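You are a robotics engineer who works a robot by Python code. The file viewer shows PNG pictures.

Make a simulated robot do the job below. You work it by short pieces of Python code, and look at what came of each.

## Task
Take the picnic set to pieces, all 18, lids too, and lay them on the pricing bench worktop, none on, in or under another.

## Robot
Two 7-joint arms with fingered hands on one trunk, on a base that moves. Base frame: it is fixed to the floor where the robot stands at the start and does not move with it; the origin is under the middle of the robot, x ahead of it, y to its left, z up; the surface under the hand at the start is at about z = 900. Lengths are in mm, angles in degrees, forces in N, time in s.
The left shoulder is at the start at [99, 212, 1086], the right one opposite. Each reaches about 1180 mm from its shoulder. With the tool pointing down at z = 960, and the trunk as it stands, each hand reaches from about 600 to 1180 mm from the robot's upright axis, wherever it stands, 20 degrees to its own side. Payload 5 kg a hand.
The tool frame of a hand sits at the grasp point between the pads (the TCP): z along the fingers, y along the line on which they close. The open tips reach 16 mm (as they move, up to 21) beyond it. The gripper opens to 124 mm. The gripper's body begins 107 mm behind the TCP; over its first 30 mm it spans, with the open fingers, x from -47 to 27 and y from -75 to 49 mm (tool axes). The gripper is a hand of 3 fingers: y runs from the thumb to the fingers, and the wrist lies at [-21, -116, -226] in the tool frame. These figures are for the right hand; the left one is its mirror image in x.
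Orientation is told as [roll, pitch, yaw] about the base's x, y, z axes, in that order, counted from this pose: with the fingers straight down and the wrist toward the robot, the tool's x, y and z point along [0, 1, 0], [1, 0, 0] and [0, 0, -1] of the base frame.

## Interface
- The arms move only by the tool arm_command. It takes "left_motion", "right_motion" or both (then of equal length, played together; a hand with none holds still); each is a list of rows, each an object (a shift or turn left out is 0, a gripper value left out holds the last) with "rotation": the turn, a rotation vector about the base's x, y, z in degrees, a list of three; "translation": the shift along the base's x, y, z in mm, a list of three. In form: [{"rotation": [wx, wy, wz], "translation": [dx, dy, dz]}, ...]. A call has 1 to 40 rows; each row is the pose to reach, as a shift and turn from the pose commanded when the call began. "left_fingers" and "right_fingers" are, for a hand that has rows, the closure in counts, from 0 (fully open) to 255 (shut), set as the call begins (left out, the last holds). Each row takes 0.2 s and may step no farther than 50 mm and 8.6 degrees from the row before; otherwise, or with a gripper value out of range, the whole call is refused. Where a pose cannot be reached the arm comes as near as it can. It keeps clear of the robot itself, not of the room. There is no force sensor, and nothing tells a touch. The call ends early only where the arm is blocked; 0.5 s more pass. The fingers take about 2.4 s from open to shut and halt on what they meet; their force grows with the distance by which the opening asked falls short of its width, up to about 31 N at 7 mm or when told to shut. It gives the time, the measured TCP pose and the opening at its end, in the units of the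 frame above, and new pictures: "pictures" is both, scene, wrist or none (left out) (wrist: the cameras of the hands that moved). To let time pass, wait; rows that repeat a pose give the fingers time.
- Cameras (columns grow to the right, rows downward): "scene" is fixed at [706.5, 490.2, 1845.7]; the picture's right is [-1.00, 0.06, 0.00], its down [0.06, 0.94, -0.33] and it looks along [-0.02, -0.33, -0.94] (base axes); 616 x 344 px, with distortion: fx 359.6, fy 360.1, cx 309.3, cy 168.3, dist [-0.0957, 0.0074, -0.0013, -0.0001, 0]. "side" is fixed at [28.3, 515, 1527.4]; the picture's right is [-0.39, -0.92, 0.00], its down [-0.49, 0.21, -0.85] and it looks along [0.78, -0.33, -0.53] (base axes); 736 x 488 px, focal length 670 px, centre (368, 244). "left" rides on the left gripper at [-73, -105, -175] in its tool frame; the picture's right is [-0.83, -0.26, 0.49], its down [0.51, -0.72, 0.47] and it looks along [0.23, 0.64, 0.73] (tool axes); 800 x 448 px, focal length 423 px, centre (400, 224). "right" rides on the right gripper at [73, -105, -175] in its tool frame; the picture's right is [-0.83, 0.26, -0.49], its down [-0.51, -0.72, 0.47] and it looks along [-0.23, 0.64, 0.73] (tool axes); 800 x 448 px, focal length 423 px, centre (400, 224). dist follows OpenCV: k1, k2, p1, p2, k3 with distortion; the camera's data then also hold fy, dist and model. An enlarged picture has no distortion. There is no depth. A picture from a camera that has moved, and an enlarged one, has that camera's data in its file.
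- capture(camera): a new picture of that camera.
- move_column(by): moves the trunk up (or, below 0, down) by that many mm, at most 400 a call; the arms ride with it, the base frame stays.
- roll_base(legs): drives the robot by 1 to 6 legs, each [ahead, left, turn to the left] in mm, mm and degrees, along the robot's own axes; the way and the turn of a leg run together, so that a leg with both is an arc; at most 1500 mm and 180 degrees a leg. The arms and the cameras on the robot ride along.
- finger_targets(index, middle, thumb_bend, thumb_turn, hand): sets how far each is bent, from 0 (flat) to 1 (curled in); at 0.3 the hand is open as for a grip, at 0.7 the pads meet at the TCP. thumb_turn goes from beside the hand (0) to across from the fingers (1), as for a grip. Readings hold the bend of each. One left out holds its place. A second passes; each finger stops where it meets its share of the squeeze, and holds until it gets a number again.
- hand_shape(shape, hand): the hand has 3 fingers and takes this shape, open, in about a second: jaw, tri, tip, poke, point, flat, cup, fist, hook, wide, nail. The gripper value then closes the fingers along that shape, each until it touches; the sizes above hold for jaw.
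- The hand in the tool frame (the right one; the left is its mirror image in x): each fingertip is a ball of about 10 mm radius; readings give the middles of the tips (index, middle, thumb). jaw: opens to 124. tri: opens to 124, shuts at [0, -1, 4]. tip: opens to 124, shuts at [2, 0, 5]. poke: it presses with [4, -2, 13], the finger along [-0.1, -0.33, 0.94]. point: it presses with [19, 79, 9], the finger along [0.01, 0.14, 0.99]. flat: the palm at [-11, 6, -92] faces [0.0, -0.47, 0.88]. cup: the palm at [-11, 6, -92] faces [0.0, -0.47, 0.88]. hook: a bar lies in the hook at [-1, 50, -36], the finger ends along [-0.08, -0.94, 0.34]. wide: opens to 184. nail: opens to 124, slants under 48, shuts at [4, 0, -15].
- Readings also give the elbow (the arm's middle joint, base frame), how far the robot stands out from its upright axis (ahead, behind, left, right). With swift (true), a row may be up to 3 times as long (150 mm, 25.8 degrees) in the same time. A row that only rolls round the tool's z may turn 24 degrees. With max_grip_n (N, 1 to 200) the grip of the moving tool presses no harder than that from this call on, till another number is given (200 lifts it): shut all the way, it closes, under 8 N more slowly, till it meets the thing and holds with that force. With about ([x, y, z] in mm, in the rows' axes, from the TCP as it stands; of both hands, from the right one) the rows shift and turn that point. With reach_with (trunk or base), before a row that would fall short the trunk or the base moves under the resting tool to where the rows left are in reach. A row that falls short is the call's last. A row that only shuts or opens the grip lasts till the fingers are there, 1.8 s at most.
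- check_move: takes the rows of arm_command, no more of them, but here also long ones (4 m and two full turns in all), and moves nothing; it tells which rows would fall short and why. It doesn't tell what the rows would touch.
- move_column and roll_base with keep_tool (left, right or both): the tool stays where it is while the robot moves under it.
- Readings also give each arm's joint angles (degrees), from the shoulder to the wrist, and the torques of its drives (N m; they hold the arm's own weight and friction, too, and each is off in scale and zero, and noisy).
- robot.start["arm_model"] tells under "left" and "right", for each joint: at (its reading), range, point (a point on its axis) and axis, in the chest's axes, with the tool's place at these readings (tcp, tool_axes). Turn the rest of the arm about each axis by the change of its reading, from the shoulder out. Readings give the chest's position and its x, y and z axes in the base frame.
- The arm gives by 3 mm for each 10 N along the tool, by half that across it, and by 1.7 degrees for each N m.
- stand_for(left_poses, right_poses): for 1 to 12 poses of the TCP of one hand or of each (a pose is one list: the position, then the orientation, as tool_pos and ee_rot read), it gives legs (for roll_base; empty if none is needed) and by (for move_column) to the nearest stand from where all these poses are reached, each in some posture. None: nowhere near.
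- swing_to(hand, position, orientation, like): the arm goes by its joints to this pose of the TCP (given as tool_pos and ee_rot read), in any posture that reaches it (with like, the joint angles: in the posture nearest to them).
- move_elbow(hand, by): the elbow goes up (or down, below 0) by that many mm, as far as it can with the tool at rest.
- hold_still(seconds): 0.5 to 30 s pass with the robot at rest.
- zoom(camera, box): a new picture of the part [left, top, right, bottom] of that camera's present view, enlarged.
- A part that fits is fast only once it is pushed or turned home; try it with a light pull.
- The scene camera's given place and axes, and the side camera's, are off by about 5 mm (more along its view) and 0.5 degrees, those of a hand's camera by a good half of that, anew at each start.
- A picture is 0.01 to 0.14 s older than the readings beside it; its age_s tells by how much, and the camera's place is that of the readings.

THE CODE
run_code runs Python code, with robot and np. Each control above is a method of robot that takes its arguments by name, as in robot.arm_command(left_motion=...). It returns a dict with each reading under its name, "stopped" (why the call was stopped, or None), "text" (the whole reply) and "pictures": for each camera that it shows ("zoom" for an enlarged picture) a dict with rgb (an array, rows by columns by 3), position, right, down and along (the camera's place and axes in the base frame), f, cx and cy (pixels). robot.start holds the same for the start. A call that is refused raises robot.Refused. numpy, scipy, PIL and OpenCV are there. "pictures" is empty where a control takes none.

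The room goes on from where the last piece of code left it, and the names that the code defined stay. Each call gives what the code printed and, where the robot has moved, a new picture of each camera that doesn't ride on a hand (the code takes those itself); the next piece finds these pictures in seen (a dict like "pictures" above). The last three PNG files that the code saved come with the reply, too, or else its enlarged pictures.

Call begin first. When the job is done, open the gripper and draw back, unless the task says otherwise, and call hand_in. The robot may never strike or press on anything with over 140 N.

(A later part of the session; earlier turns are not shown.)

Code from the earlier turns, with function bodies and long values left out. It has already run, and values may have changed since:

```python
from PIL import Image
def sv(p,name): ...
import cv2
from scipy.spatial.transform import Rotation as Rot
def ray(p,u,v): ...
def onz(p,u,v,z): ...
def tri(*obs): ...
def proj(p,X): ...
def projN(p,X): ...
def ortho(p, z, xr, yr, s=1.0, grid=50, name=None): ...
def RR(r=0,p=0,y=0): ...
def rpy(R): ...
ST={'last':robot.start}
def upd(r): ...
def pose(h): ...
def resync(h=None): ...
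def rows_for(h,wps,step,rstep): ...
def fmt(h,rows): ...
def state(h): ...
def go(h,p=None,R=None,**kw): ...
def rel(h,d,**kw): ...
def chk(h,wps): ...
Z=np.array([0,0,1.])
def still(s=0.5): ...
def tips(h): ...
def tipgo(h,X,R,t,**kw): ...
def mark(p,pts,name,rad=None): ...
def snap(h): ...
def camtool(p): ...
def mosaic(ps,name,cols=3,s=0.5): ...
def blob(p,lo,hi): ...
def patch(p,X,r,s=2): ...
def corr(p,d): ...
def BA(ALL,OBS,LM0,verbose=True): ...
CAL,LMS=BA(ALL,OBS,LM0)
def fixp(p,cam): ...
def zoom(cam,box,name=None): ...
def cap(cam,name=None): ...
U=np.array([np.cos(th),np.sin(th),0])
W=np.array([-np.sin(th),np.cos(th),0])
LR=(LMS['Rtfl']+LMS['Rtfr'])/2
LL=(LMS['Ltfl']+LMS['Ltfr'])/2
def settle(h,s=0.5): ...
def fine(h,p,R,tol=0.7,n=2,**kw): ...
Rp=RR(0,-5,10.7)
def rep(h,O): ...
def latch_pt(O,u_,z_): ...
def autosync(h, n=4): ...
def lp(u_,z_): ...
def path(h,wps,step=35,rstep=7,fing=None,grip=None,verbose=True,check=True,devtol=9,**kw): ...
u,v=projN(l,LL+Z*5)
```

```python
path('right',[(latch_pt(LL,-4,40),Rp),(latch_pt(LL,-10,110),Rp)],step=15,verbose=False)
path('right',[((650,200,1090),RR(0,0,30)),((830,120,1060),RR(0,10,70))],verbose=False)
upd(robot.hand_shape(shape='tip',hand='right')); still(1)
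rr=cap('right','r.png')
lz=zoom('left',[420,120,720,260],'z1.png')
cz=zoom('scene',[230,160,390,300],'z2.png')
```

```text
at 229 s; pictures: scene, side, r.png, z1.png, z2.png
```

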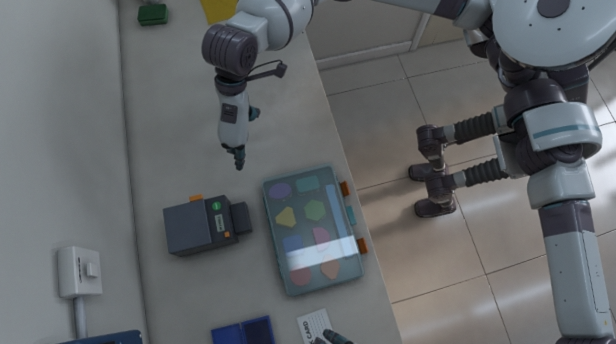

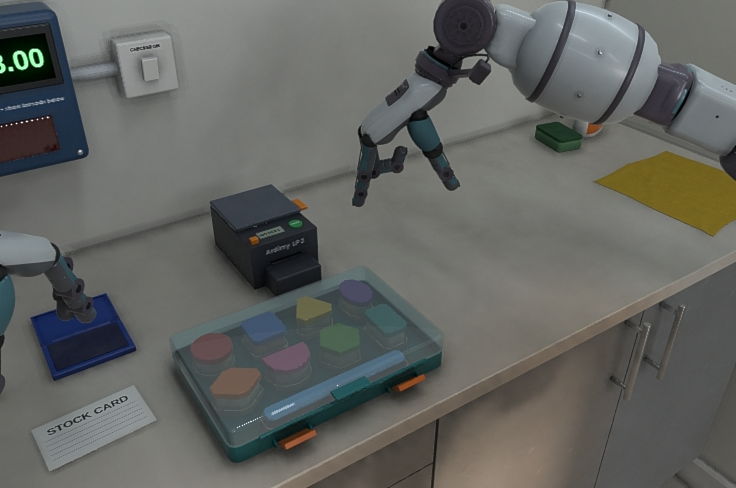

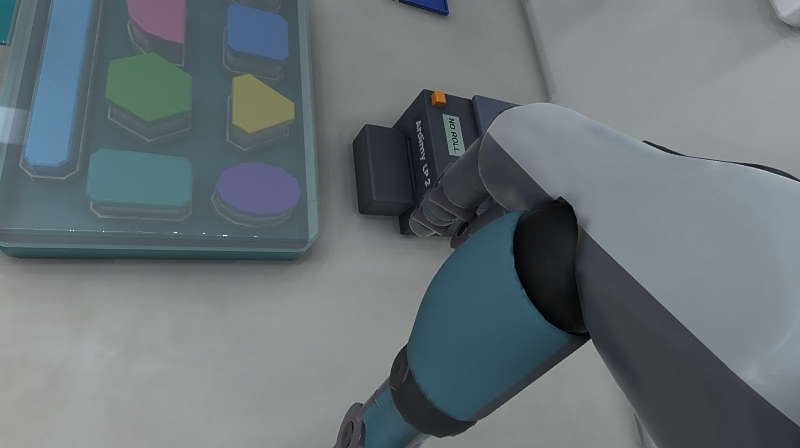

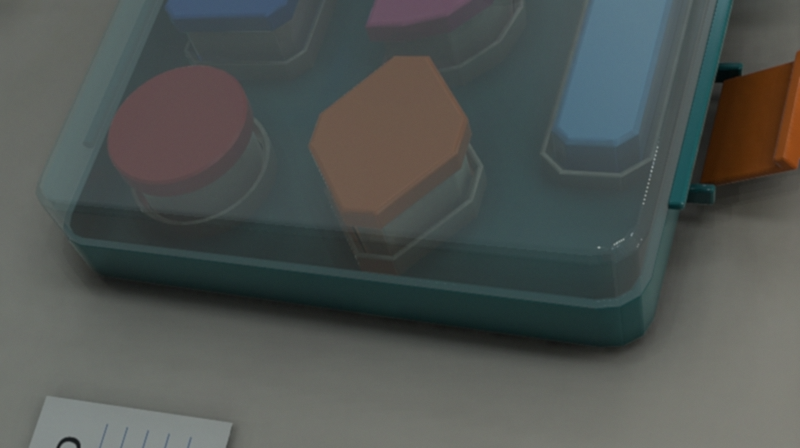

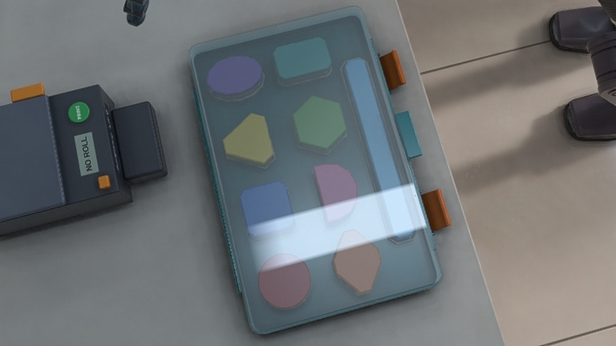

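```python
O=np.array([*((LL+LR)/2)[:2],0])
def uw(X): d=np.array(X,float)-O; return np.round([d@U,d@W,d[2]],1)
def P3(u_,w_,z_): return O+U*u_+W*w_+Z*z_
rz=zoom('right',[200,120,400,280],'z1.png')
cz2=zoom('scene',[262,255,322,300],'z2.png')
X,e=tri((lz,88,146),(cz,241,292)); print('hinge left end',uw(X),e)
print('tab',uw(LMS['tabfl']),uw(LMS['tabfr']))
for z_ in (928,931,934): print(z_,uw(onz(lz,88,146,z_)),uw(onz(cz,241,292,z_)),uw(onz(cz,194,80,z_)), 'rim',uw(onz(lz,85,243,z_)),uw(onz(lz,610,308,z_)))
print('tray',uw(tri((rr,364,122),(cz,167,175))[0]),tri((rr,364,122),(cz,167,175)))
```

```text
hinge left end [210.3 109.9 928.4] [0.8, 0.8]
tab [ -8.3  24.7 948.7] [ -8.1 -24.3 948.7]
928 [211.1 110.2 928. ] [209.8 109.2 928. ] [ 208.9 -122.7  928. ] rim [194.1 154.3 928. ] [ 16.8 154.4 928. ]
931 [208.9 112.2 931. ] [209.6 109.4 931. ] [ 208.7 -121.8  931. ] rim [192.1 155.9 931. ] [ 16.4 156.  931. ]
934 [206.7 114.2 934. ] [209.4 109.6 934. ] [ 208.6 -120.9  934. ] rim [190.  157.4 934. ] [ 15.9 157.5 934. ]
tray [260.6 -27.  932.5] (array([842.1, 324.8, 932.5]), [2.2, 2.2])
at 231 s; pictures: z1.png, z2.png
```

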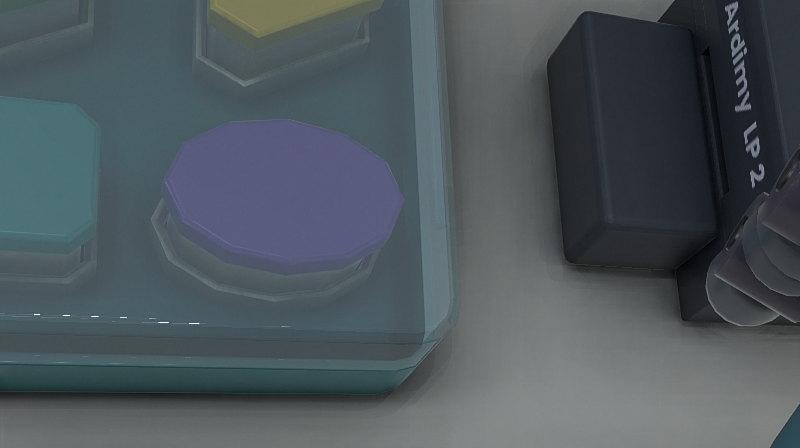

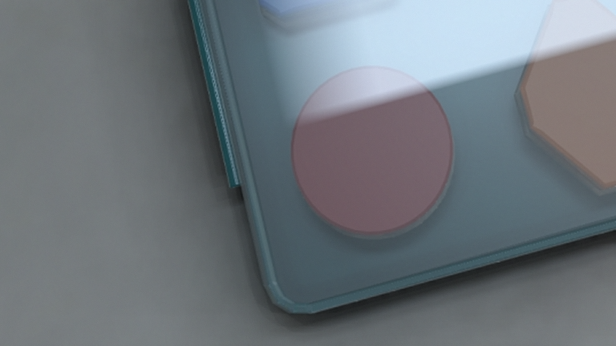

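```python
YAW=10.7
rel('right',[0,0,0],fing=185,verbose=False); still(1); print(ST['last']['right_fingertips'],ST['last']['right_width'])
tt=np.array([-0.2,-26.8,3.3])
H0=P3(207.5,0,929)
def lidpt(u_,z_,phi): return H0+Rot.from_rotvec(W*np.radians(phi)).apply(P3(u_,0,z_)-H0)
def lidpose(phi,u_=-4,z_=936):
    pit=-48+phi*0.5 if phi<=84 else -6+(phi-84)*0.7
    R=RR(0,pit,YAW); return lidpt(u_,z_,phi)-R@tt,R
Ra0=lidpose(0)[1]
wp=[((680,200,1090),RR(0,-20,YAW+10)),(P3(-40,0,1030)-Ra0@tt,Ra0),(P3(-30,0,950)-Ra0@tt,Ra0),(P3(-25,0,932)-Ra0@tt,Ra0)]
print(chk('right',wp+[lidpose(f) for f in range(0,121,10)]))
```

```text
[[0.1, 25.2, 4.7], [-13.5, -5.5, -56.7], [0.4, -26.6, 3.9]] 31.6
right hand would fall short: row 16, 17 (row 16: joint 2 at its end (1 is at the shoulder); short by 24.0 mm and 4.0 degrees; no clear posture reaches the last pose from here; it does with the base 200.0 mm ahead and 0.0 to the left; with reach_with the robot looks for a place from which the rows are in reach)
right fingertips at the last pose, as now bent (base frame): [[943.0, 372.0, 1090.0], [937.0, 356.0, 1158.0], [893.0, 361.0, 1108.0]]
at 238 s; pictures: scene, side
```

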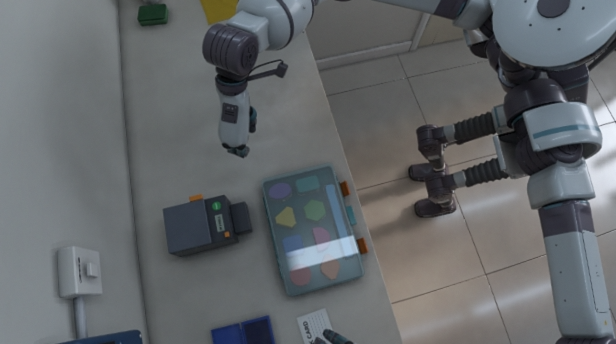

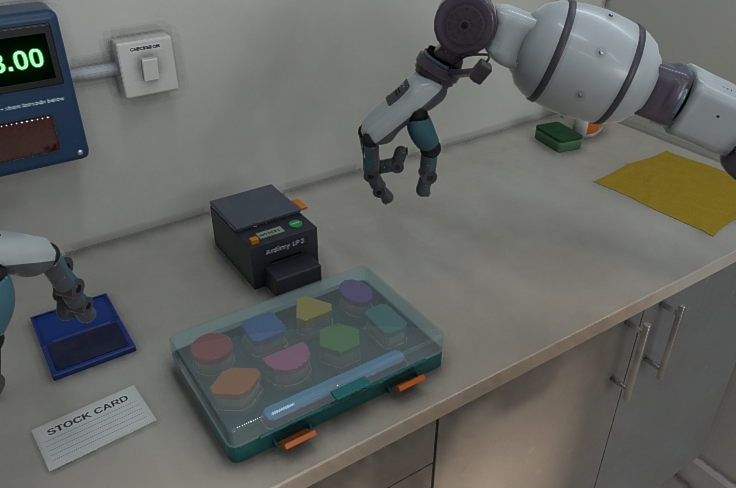

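```python
def lean(R,deg): return R@Rot.from_rotvec([0,np.radians(deg),0]).as_matrix()
def lidR(phi):
    pit=-48+phi*0.4 if phi<=70 else phi-90
    return lean(RR(0,pit,YAW),10+min(phi,70)*0.3)
print(lidR(90)@np.array([-21,-116,-226]))
def lidpose(phi,u_=-4,z_=936,t=None):
    R=lidR(phi); return lidpt(u_,z_,phi)-R@(tt if t is None else t),R
Ra0=lidR(0)
wp=[((680,200,1090),RR(0,-20,YAW+10)),(P3(-40,0,1030)-Ra0@tt,Ra0),(P3(-30,0,950)-Ra0@tt,Ra0),(P3(-25,0,932)-Ra0@tt,Ra0)]
print(chk('right',wp+[lidpose(f) for f in range(0,121,10)]))
```

```text
[ -89.029655   -153.59962082  182.90401039]
right hand would fall short: row 17 (row 17: joint 2 at its end (1 is at the shoulder); short by 31.0 mm and 8.0 degrees; no clear posture reaches the last pose from here; it does with the base 200.0 mm ahead and 0.0 to the left; it does with the tool turned by [16.0, -15.0, -20.0] degrees about the base axes; with reach_with the robot looks for a place from which the rows are in reach)
right fingertips at the last pose, as now bent (base frame): [[939.0, 372.0, 1081.0], [943.0, 328.0, 1137.0], [893.0, 362.0, 1108.0]]
at 240 s; pictures: scene, side
```

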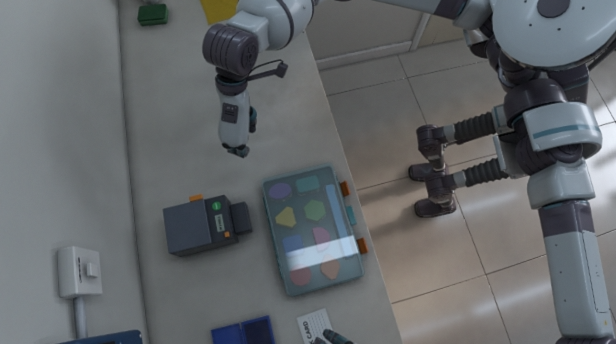

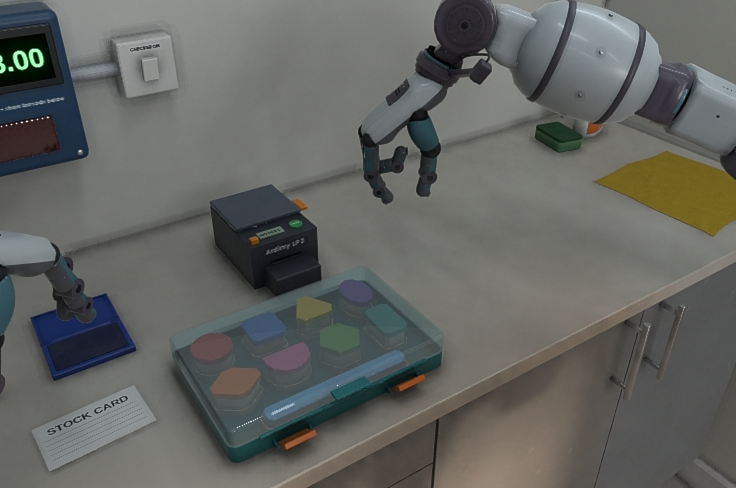

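```python
path('right',wp[:2],verbose=False); path('right',wp[2:],step=10,verbose=False); still()
def repT(h='right'):
    T=tips(h); print('idx',uw(T[0]),'thumb',uw(T[2]),'w',ST['last'][h+'_width'])
repT()
go('right',P3(-6,0,932)-Ra0@tt,Ra0,step=3,verbose=False); still(); repT()
l=cap('left'); u,v=projN(l,P3(0,0,945)); print(u,v); zoom('left',[u-70,max(0,v-50),u+70,v+50],'z1.png')
zoom('side',[300,340,420,440],'z2.png');
```

```text
idx [ 12.    1.7 969.6] thumb [-23.1   1.4 931.5] w 31.6
idx [ 29.6  -1.1 969.2] thumb [ -5.5  -1.4 931.1] w 31.6
711.8241017040257 51.88061780320277
at 255 s; pictures: scene, side, z1.png, z2.png
```

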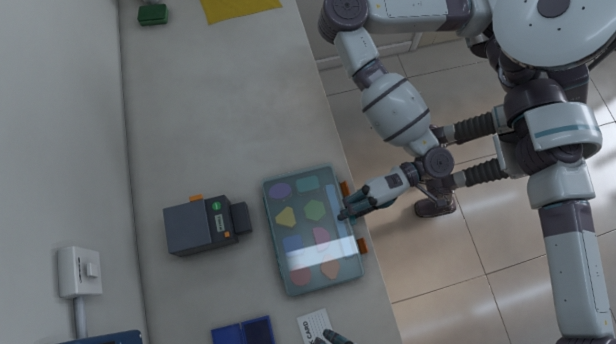

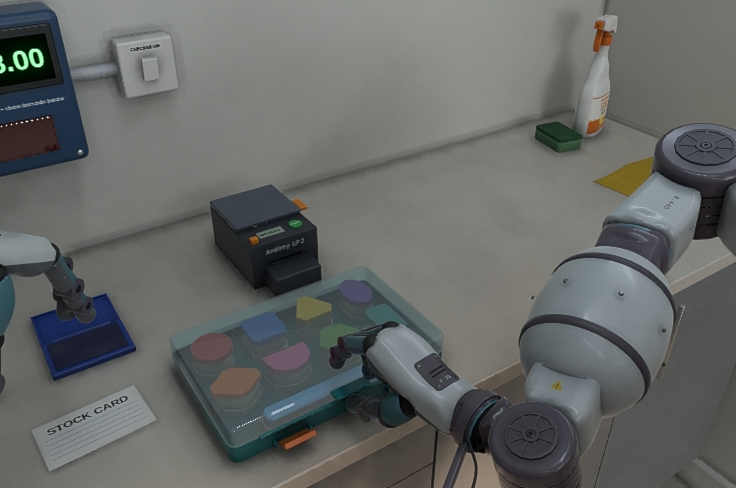

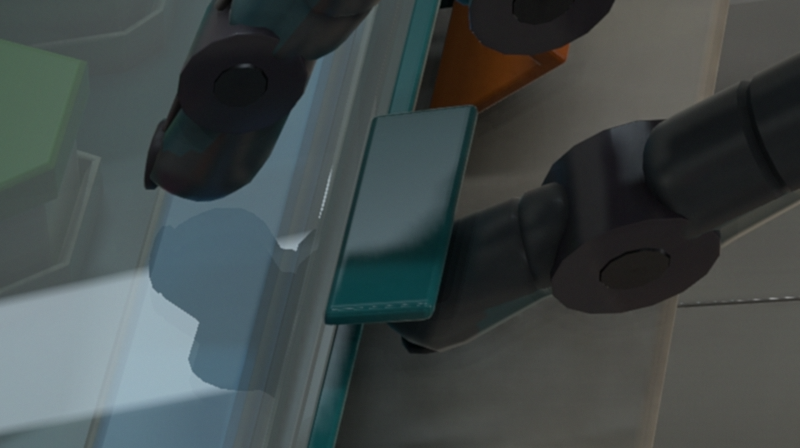

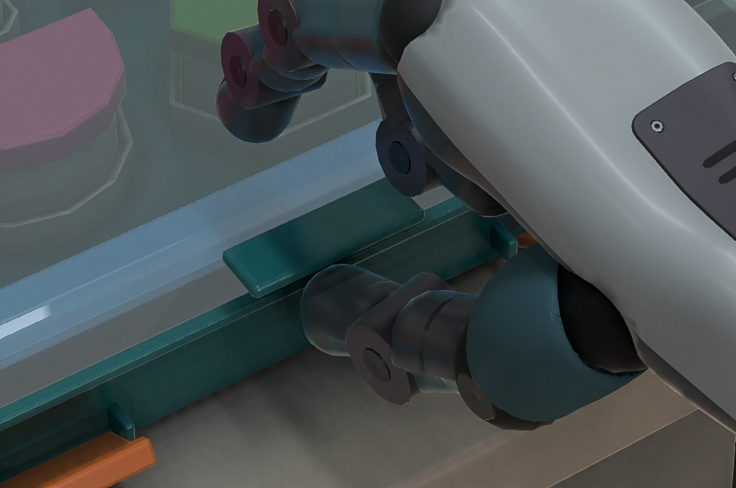

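```python
path('right',[lidpose(0,-3.5,936)]+[lidpose(f,-3.5) for f in (1,2,3,4,6,8,10,12)],step=5,verbose=False); still(); repT()
zoom('side',[150,240,470,480],'z2.png'); cap('left','l.png');
```

```text
idx [ 4.1400e+01 -3.0000e-01  1.0137e+03] thumb [ 3.000e+00 -4.000e-01  9.789e+02] w 32.6
at 262 s; pictures: scene, side, z2.png, l.png
```

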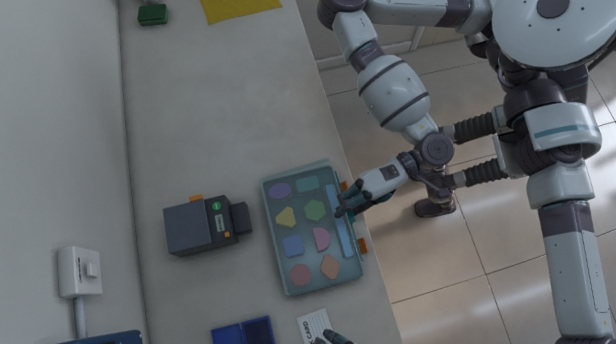

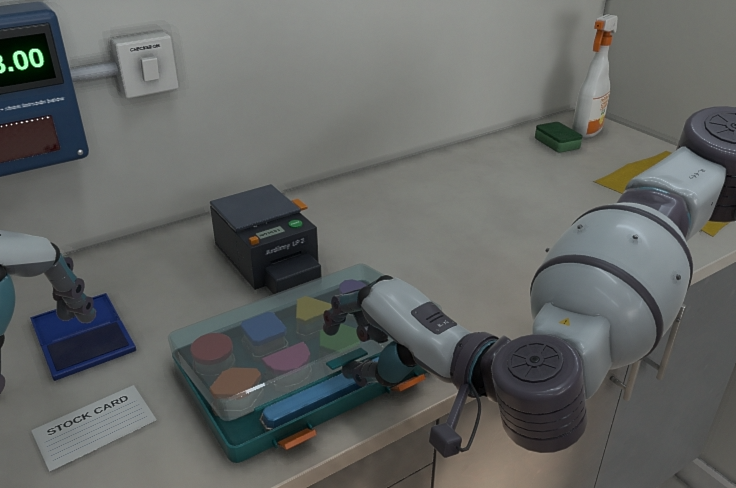

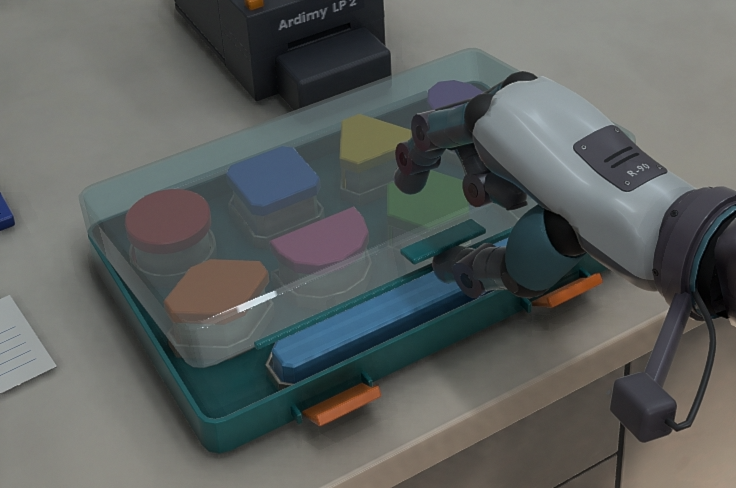

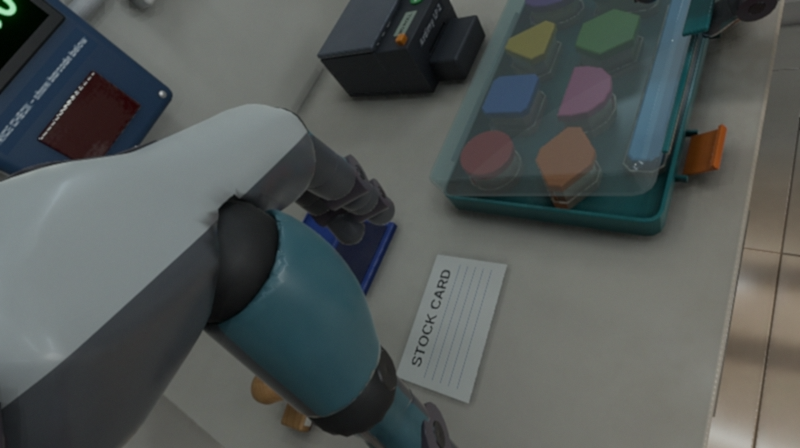

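```python
np.set_printoptions(suppress=True)
def zat(cam,X,hw,name=None,p=None):
    p=p or cap(cam); u,v=projN(p,np.array(X,float)); H,Wd=p['rgb'].shape[:2]; hh=hw*H/Wd
    u=min(max(u,hw),Wd-hw); v=min(max(v,hh),H-hh)
    return zoom(cam,[u-hw,v-hh,u+hw,v+hh],name)
path('right',[lidpose(f,-3.0) for f in range(14,41,2)],step=10,verbose=False); still(); repT()
zat('side',lidpt(0,945,40),60,'z1.png')
path('right',[lidpose(f,-3.0) for f in range(42,71,2)],step=10,verbose=False); still(); repT()
zat('side',lidpt(0,945,70),60,'z2.png');
```

```text
idx [  93.9   -0.2 1097. ] thumb [  47.9    0.2 1069. ] w 31.2
  dev [-0.9 -2.5  3.9] 0.1
idx [ 189.9   -0.8 1149.7] thumb [ 139.7   -1.5 1132.3] w 33.2
at 274 s; pictures: scene, side, z1.png, z2.png
```

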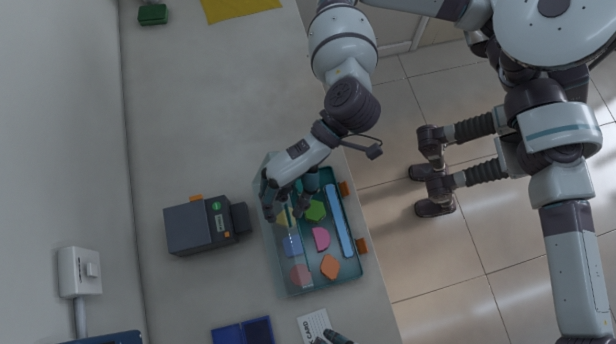

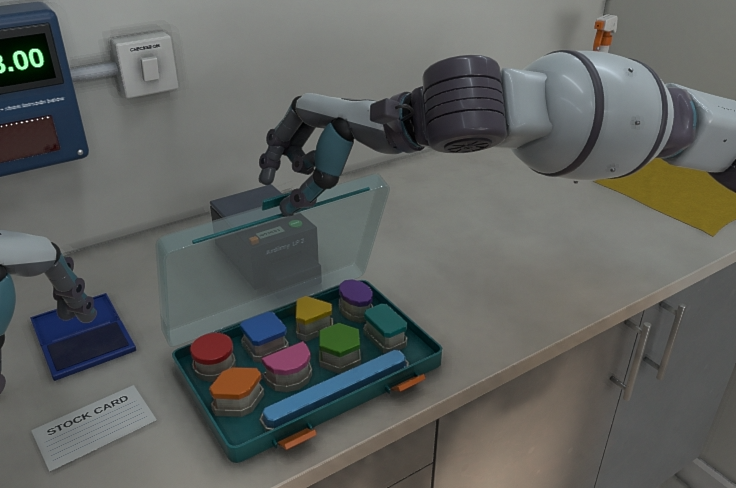

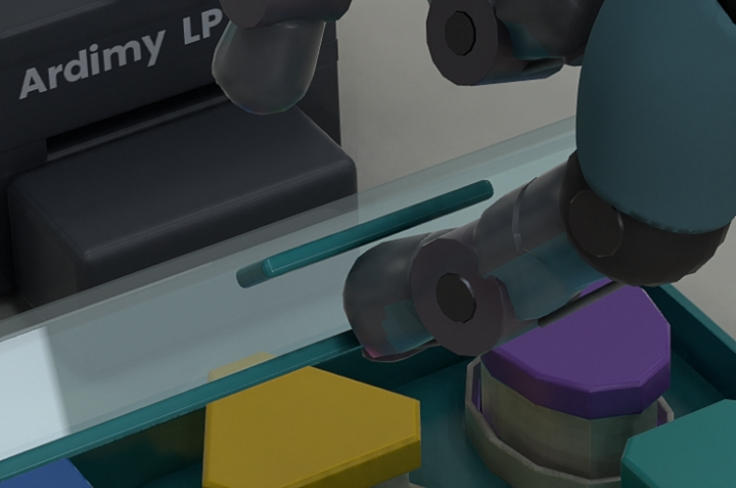

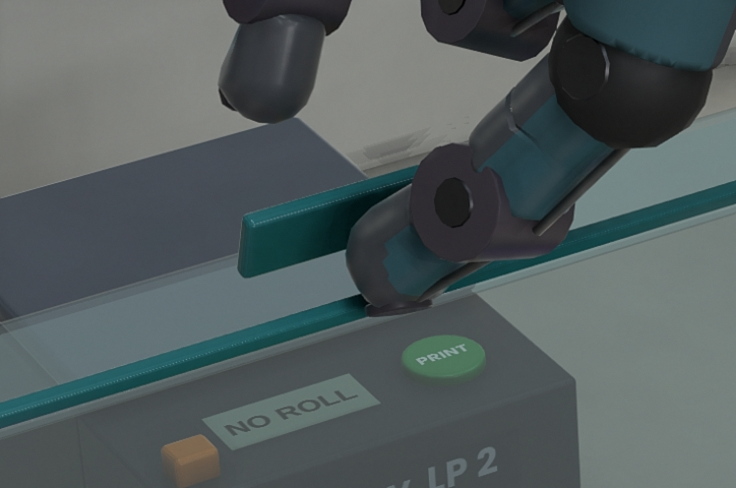

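```python
def lidR(phi):
    pit=phi-86 if phi<95 else 9+(phi-95)*0.3
    return lean(RR(0,pit,YAW),31)
for f,ty in ((200,-23),(215,-19.5),(230,-15.5)):
    tt=np.array([-0.2,ty,3.5]); go('right',*lidpose(70,-3.0),fing=f,verbose=False); still(0.5); repT()
print(ST['last']['right_fingertips'])
zat('side',lidpt(0,945,70),60,'z1.png')
path('right',[lidpose(f,-3.0) for f in range(72,91,2)],step=10,verbose=False); still(); repT()
zat('side',lidpt(0,945,90),60,'z2.png');
```

```text
idx [ 184.4    0.9 1145.8] thumb [ 133.7    0.7 1129.9] w 29.1
idx [ 174.4    1.3 1140.6] thumb [ 145.6    0.1 1134.2] w 16.6
idx [ 171.5    2.4 1139.9] thumb [ 140.7   -0.3 1131.4] w 13.2
[[2.2, 16.2, 4.9], [-13.7, -5.0, -56.9], [0.2, -15.7, 3.2]]
  dev [ 0.4 -0.9  4.5] 0.5
idx [ 243.4    2.2 1143.1] thumb [ 210.9    0.3 1146.4] w 10.5
at 286 s; pictures: scene, side, z1.png, z2.png
```

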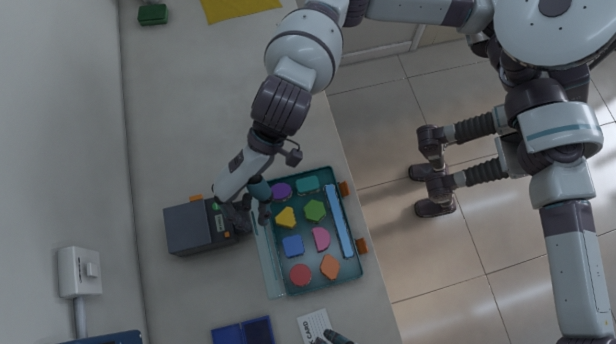

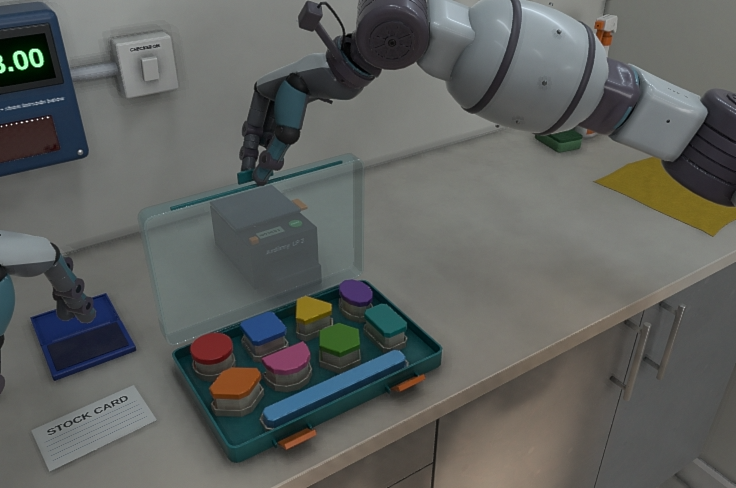

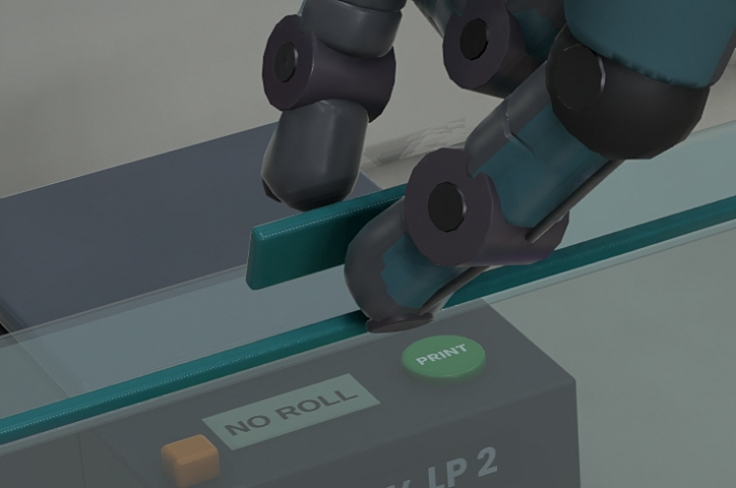

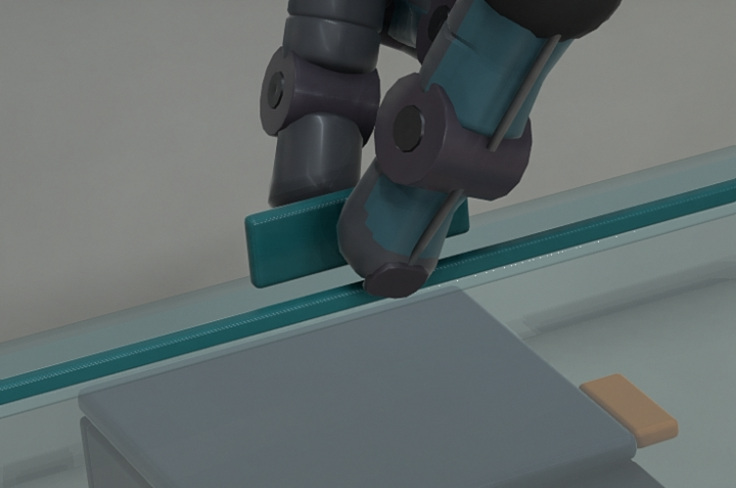

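```python
BOX=[200,390,330,476]
def gray(p): return cv2.cvtColor(np.asarray(p['rgb']).astype(np.uint8),cv2.COLOR_RGB2GRAY).astype(np.float32)
ref=gray(zoom('side',BOX))
def shift(g,ref):
    t=ref[60:-60,60:-60]; c=cv2.matchTemplate(g,t,cv2.TM_CCOEFF_NORMED); _,mx,_,(x,y)=cv2.minMaxLoc(c); return x-60,y-60,round(mx,2)
for f in range(92,107,2):
    go('right',*lidpose(f,-3.5),step=4,verbose=False); s=shift(gray(zoom('side',BOX)),ref); print(f,s,end=' '); repT()
    if abs(s[0])+abs(s[1])>3: break
zat('side',lidpt(0,945,f),60,'z1.png'); cap('left','l.png');
```

```text
dev [-2.2 -0.2  5.8] 0.5
92 (0, 0, 1.0) idx [ 250.5    2.8 1141.9] thumb [ 217.1   -0.5 1145. ] w 10.5
  dev [ 0.3 -1.4  5.8] 0.4
94 (0, 0, 1.0) idx [ 259.9    1.1 1140.1] thumb [ 227.9   -1.  1144.4] w 11.8
  dev [ 0.  -1.2  5.2] 0.4
96 (0, 0, 1.0) idx [ 266.9    1.4 1138.1] thumb [ 235.8   -0.7 1144.4] w 12.5
  dev [ 1.2 -3.   6.1] 0.2
98 (0, 0, 1.0) idx [ 274.9   -0.5 1137.5] thumb [ 243.9   -3.4 1143.8] w 12.3
  dev [-1.5 -2.2  6.6] 0.3
100 (0, 0, 1.0) idx [ 279.6    0.6 1136.2] thumb [ 247.7   -2.4 1141.5] w 11.6
  dev [ 2.3 -2.5  6.5] 0.4
102 (0, 0, 1.0) idx [ 290.4   -0.4 1134.2] thumb [ 258.    -1.9 1141.1] w 11.7
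  dev [-0.1 -3.1  6. ] 0.4
104 (0, 0, 1.0) idx [ 295.    -0.4 1131.5] thumb [ 264.3   -2.3 1138.4] w 12.4
  dev [-3.1 -2.4  8.1] 0.4
106 (0, 0, 1.0) idx [ 299.1    0.8 1131. ] thumb [ 264.2   -1.  1138. ] w 10.6
at 301 s; pictures: scene, side, z1.png, l.png
```

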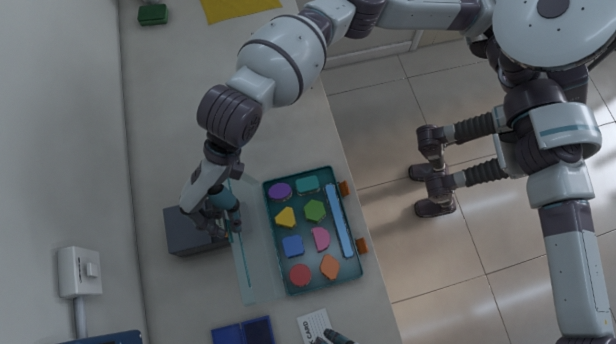

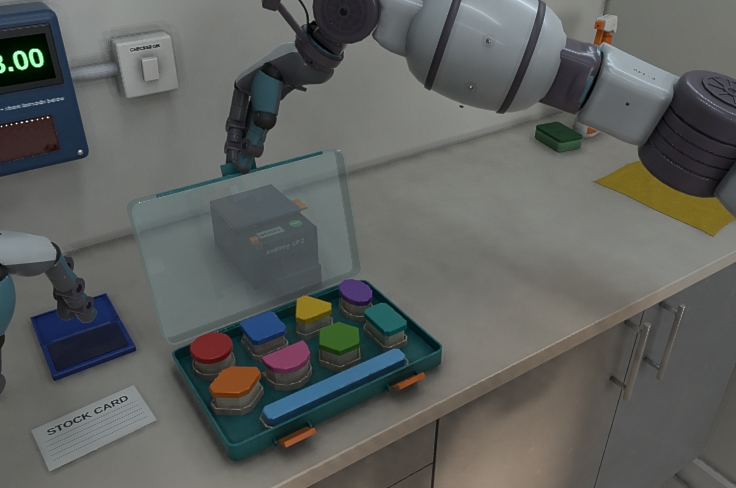

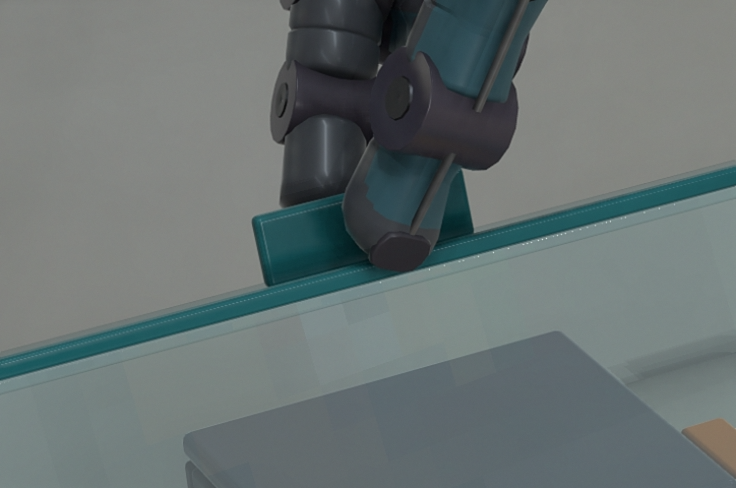

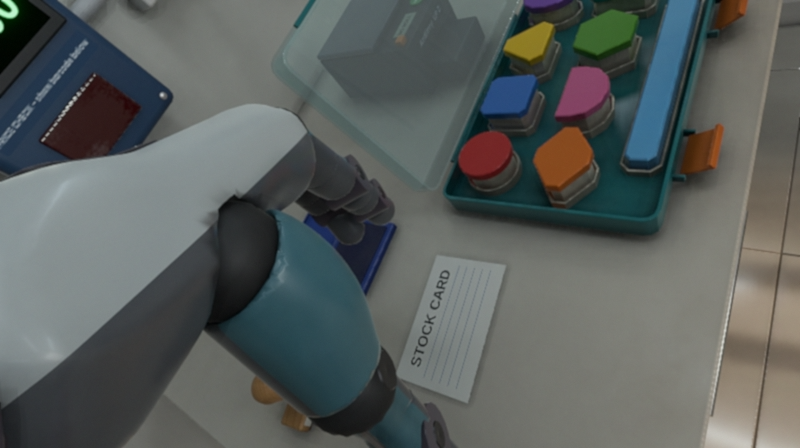

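```python
print(shift(gray(zoom('side',BOX)),ref))
go('right',*lidpose(102,-5),step=3,verbose=False); still(); print(shift(gray(zoom('side',BOX)),ref)); repT()
rel('right',[0,0,0],fing=190,verbose=False); still(1); repT()
rad=Rot.from_rotvec(W*np.radians(102)).apply(-U)
rel('right',rad*50,step=8,verbose=False); still(); repT(); print(shift(gray(zoom('side',BOX)),ref))
path('right',[((800,150,1230),RR(0,0,30)),((700,50,1120),RR(0,0,20))]); still(); autosync('right')
print(ST['last']['text'])
```

```text
(-2, -8, 0.98)
  dev [ 2.3 -1.9  2.9] 0.4
(0, 0, 1.0)
idx [ 290.9    0.4 1132. ] thumb [ 258.6   -2.4 1139. ] w 11.4
  dev [ 1.  -2.1  4.4] 0.5
idx [ 298.9   -0.6 1131.6] thumb [ 249.2   -2.7 1142.5] w 30.5
idx [ 308.7    1.3 1174.7] thumb [ 257.8    0.8 1184.5] w 29.8
(0, 0, 1.0)
right t=316.1 pos=[701.6, 48.4, 1119.0] rot=[0.1, -0.2, 20.2] w=29.8 J=[152.6, 31.8, -88.4, 108.3, 84.5, -77.6, 59.8]
autosync right [ 0.7 -0.5 -0.1] [ 0.16 -0.15  0.2 ] sd [0.4 0.7 0.8]
t: 320.4
left_tool_pos: [619.8, 618.7, 1079.0]
left_ee_rot: [-0.2, 0.1, -35.1]
left_width: 117.0
left_shape: jaw
left_bend: [0.3, 0.3, 0.33, 0.97]
left_fingertips: [[-7.8, 71.1, 3.8], [14.7, 70.6, 3.6], [0.1, -72.6, 1.8]]
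left_joint angles: [138.8, 88.5, -75.1, 91.2, 109.8, -85.1, -28.1]
left_joint torques: [13.58, -9.49, 17.4, -1.19, 0.44, 1.06, 0.42]
left_elbow: [144.4, 691.1, 1101.3]
right_tool_pos: [700.8, 48.7, 1121.1]
right_ee_rot: [0.1, -0.2, 20.2]
right_width: 29.8
right_shape: tip
right_bend: [0.59, 0.93, 0.6, 1.0]
right_fingertips: [[0.9, 25.0, 4.6], [-13.7, -5.0, -56.9], [0.4, -26.9, 4.5]]
right_joint angles: [152.6, 31.6, -88.2, 108.2, 84.6, -77.7, 59.9]
right_joint torques: [36.26, 2.36, 13.76, -11.44, -0.76, 0.5, 0.56]
right_elbow: [481.7, -430.5, 1272.7]
right joints allow a turn about the tool's z of: [130.0, -190.0]
trunk travel left (down, up): [-274.0, 290.0]
robot x, y, heading: [0.1, 0.3, -0.0]
stands out: [759.0, 298.0, 809.0, 505.0]
chest position: [83.3, -0.8, 1095.3]
chest axes: [[0.8058, 0.0, -0.5922], [0.0, 1.0, 0.0], [0.5922, 0.0, 0.8058]]
at 321 s; pictures: scene, side, 402_zoom.png, 406_zoom.png, 413_zoom.png
```

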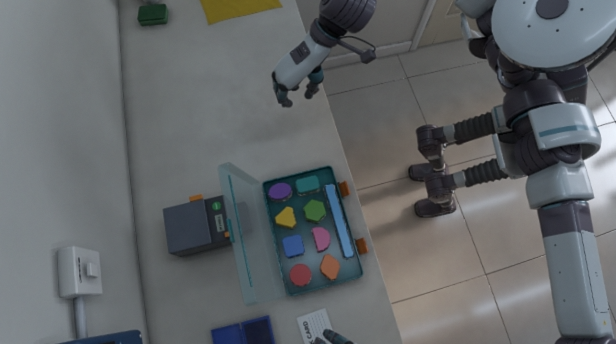

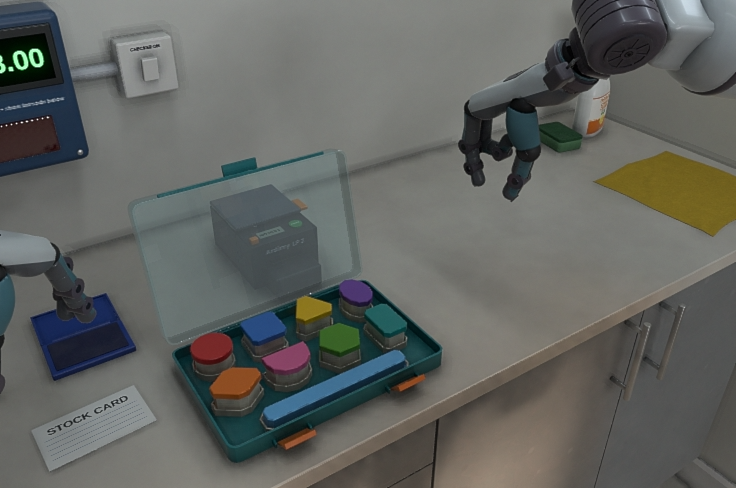

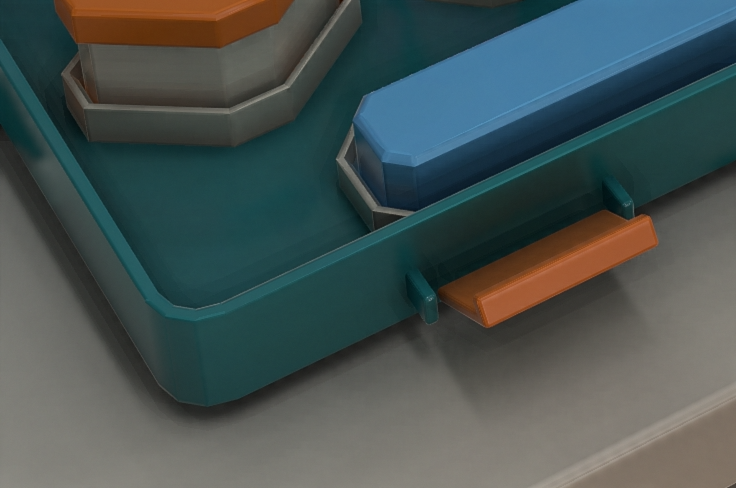

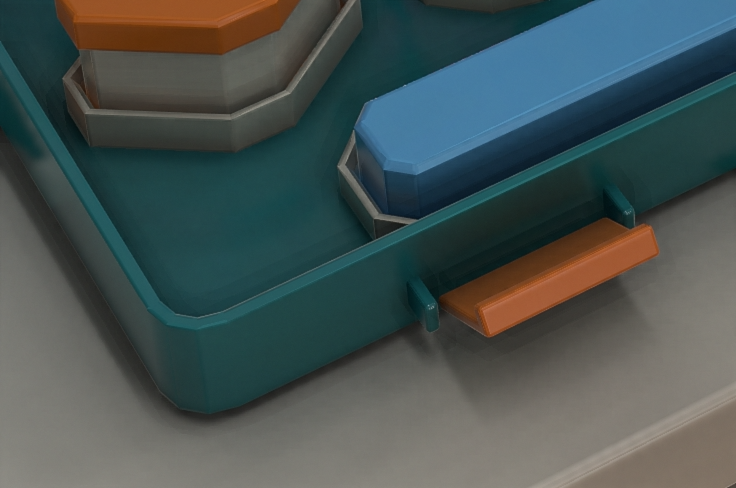

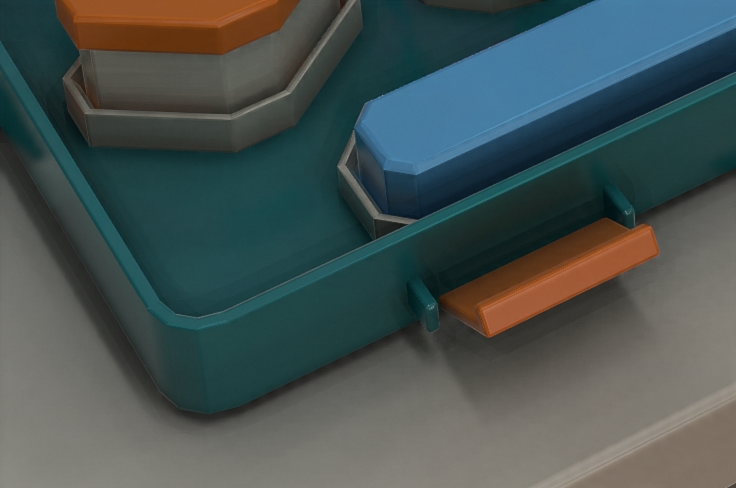

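```python
SA=zoom('side',[165,270,455,462],'z1.png')
CA=zoom('scene',[250,160,385,300],'z2.png')
go('right',(640,130,1020),RR(0,0,30),fing=0,verbose=False); still(1)
RA=cap('right','r.png')
```

```text
at 327 s; pictures: scene, side, z1.png, z2.png, r.png
```

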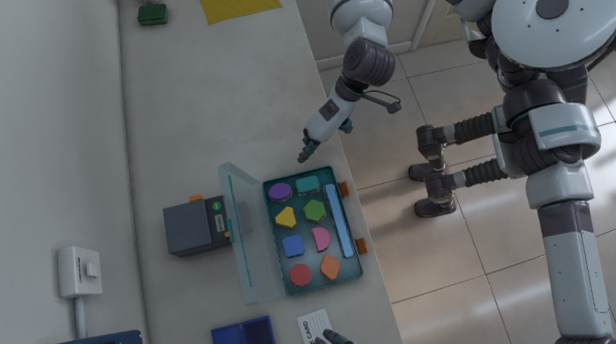

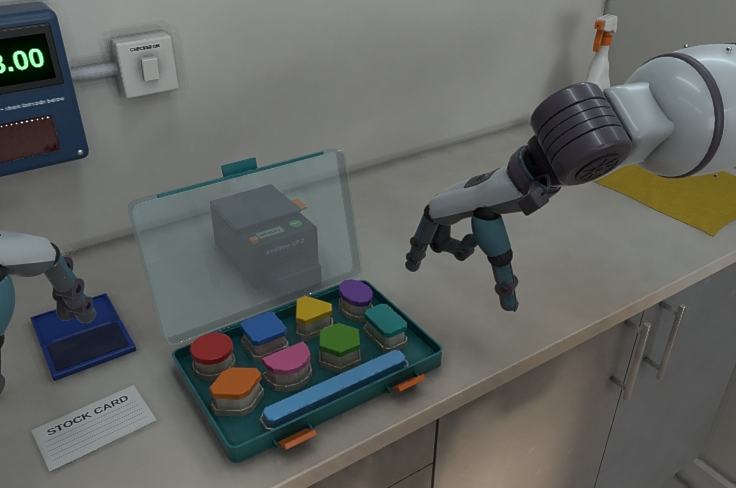

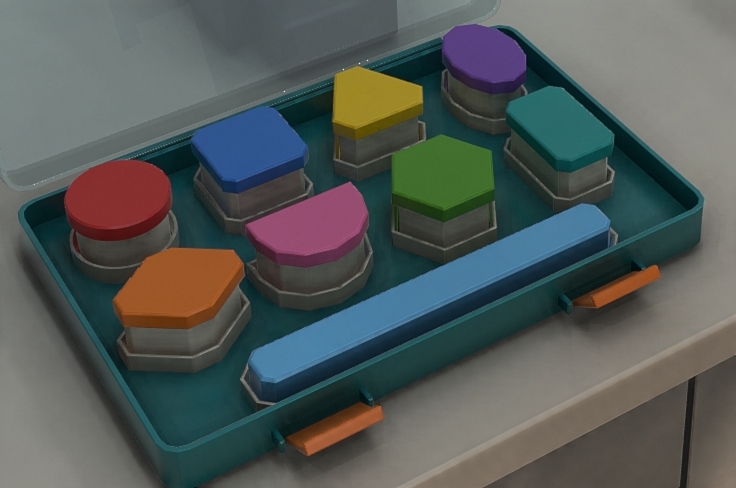

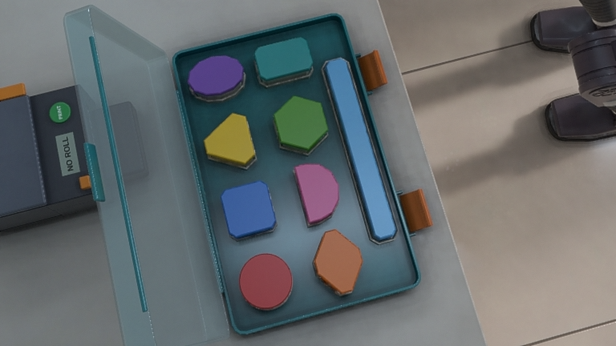

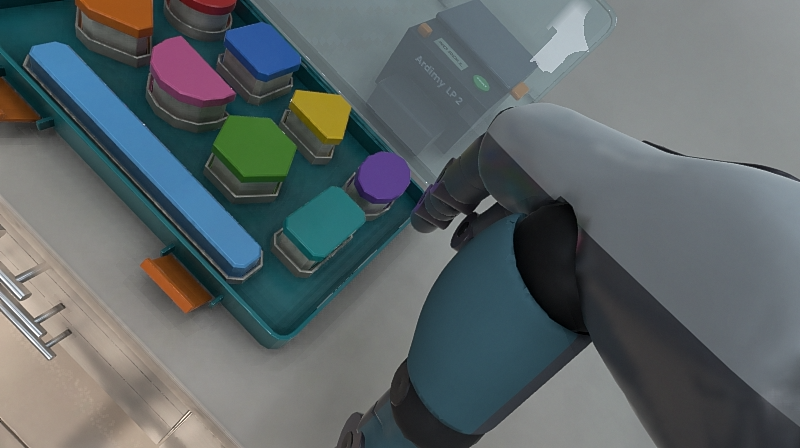

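```python
RB=zoom('right',[190,130,440,290],'z1.png')
RC=zoom('right',[10,0,310,170],'z2.png')
RD=zoom('right',[200,230,340,360],'z3.png')
```

```text
at 329 s; pictures: z1.png, z2.png, z3.png
```

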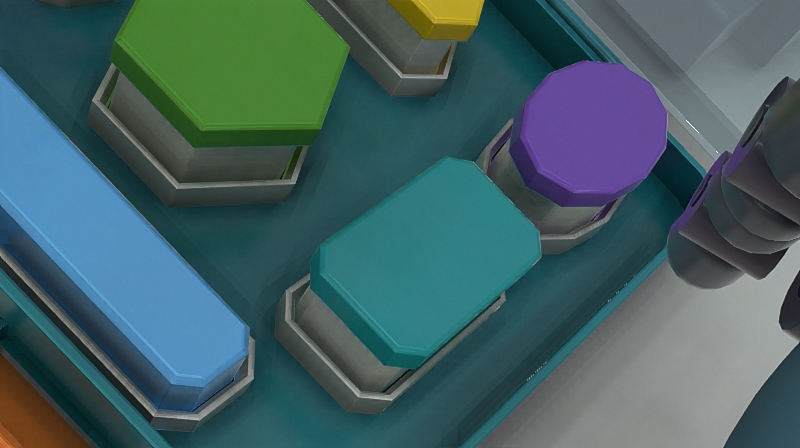

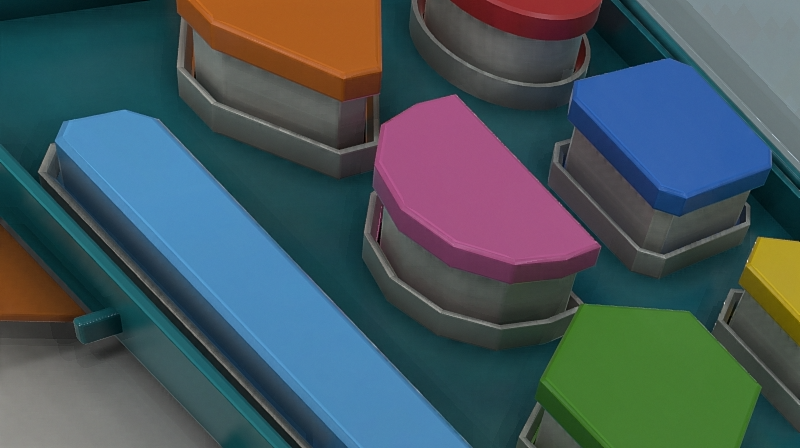

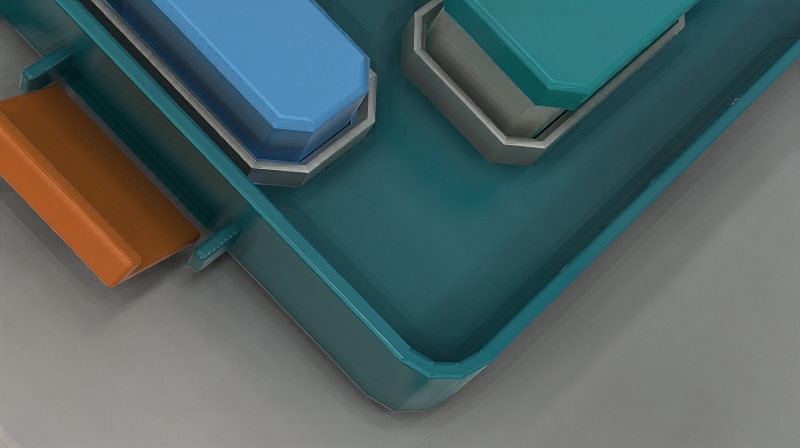

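```python
def T2(nm,*ob):
    X,e=tri(*ob); print(nm,uw(X),e); return X
T2('pink tip R',(RC,600,243),(SA,352,183))
T2('pink tip L',(RC,455,95),(SA,246,220))
T2('green front',(RB,195,128),(SA,494,189))
T2('green far',(RB,349,44),(SA,441,136))
T2('green lid bottom',(RB,193,146),(SA,494,199))
T2('green collar top',(RB,174,190),(SA,496,227))
T2('green collar bot',(RB,168,206),(SA,496,240))
T2('blue bar',(RC,125,110),(SA,251,350))
T2('blue bar2',(RC,66,120),(SA,262,383))
LA=cap('left')
o=[ortho(p,948,(560,830),(130,500),2,0) for p in (CA,RA)]
Image.fromarray(np.hstack(o)).save('o1.png')
```

```text
pink tip R [105.8   7.2 949.7] [1.5, 1.5]
pink tip L [106.3  65.9 950.6] [0.3, 0.3]
green front [ 60.4 -51.3 949.6] [0.4, 0.4]
green far [113.9 -51.6 948.9] [1.2, 1.2]
green lid bottom [ 61.5 -52.  941.7] [0.3, 0.3]
green collar top [ 60.2 -52.6 922.9] [0.0, 0.0]
green collar bot [ 60.6 -52.5 913.9] [0.2, 0.2]
blue bar [ 38.5  97.1 935.6] [0.9, 0.9]
blue bar2 [ 25.1 100.2 930.5] [1.7, 1.7]
at 331 s; pictures: o1.png
```

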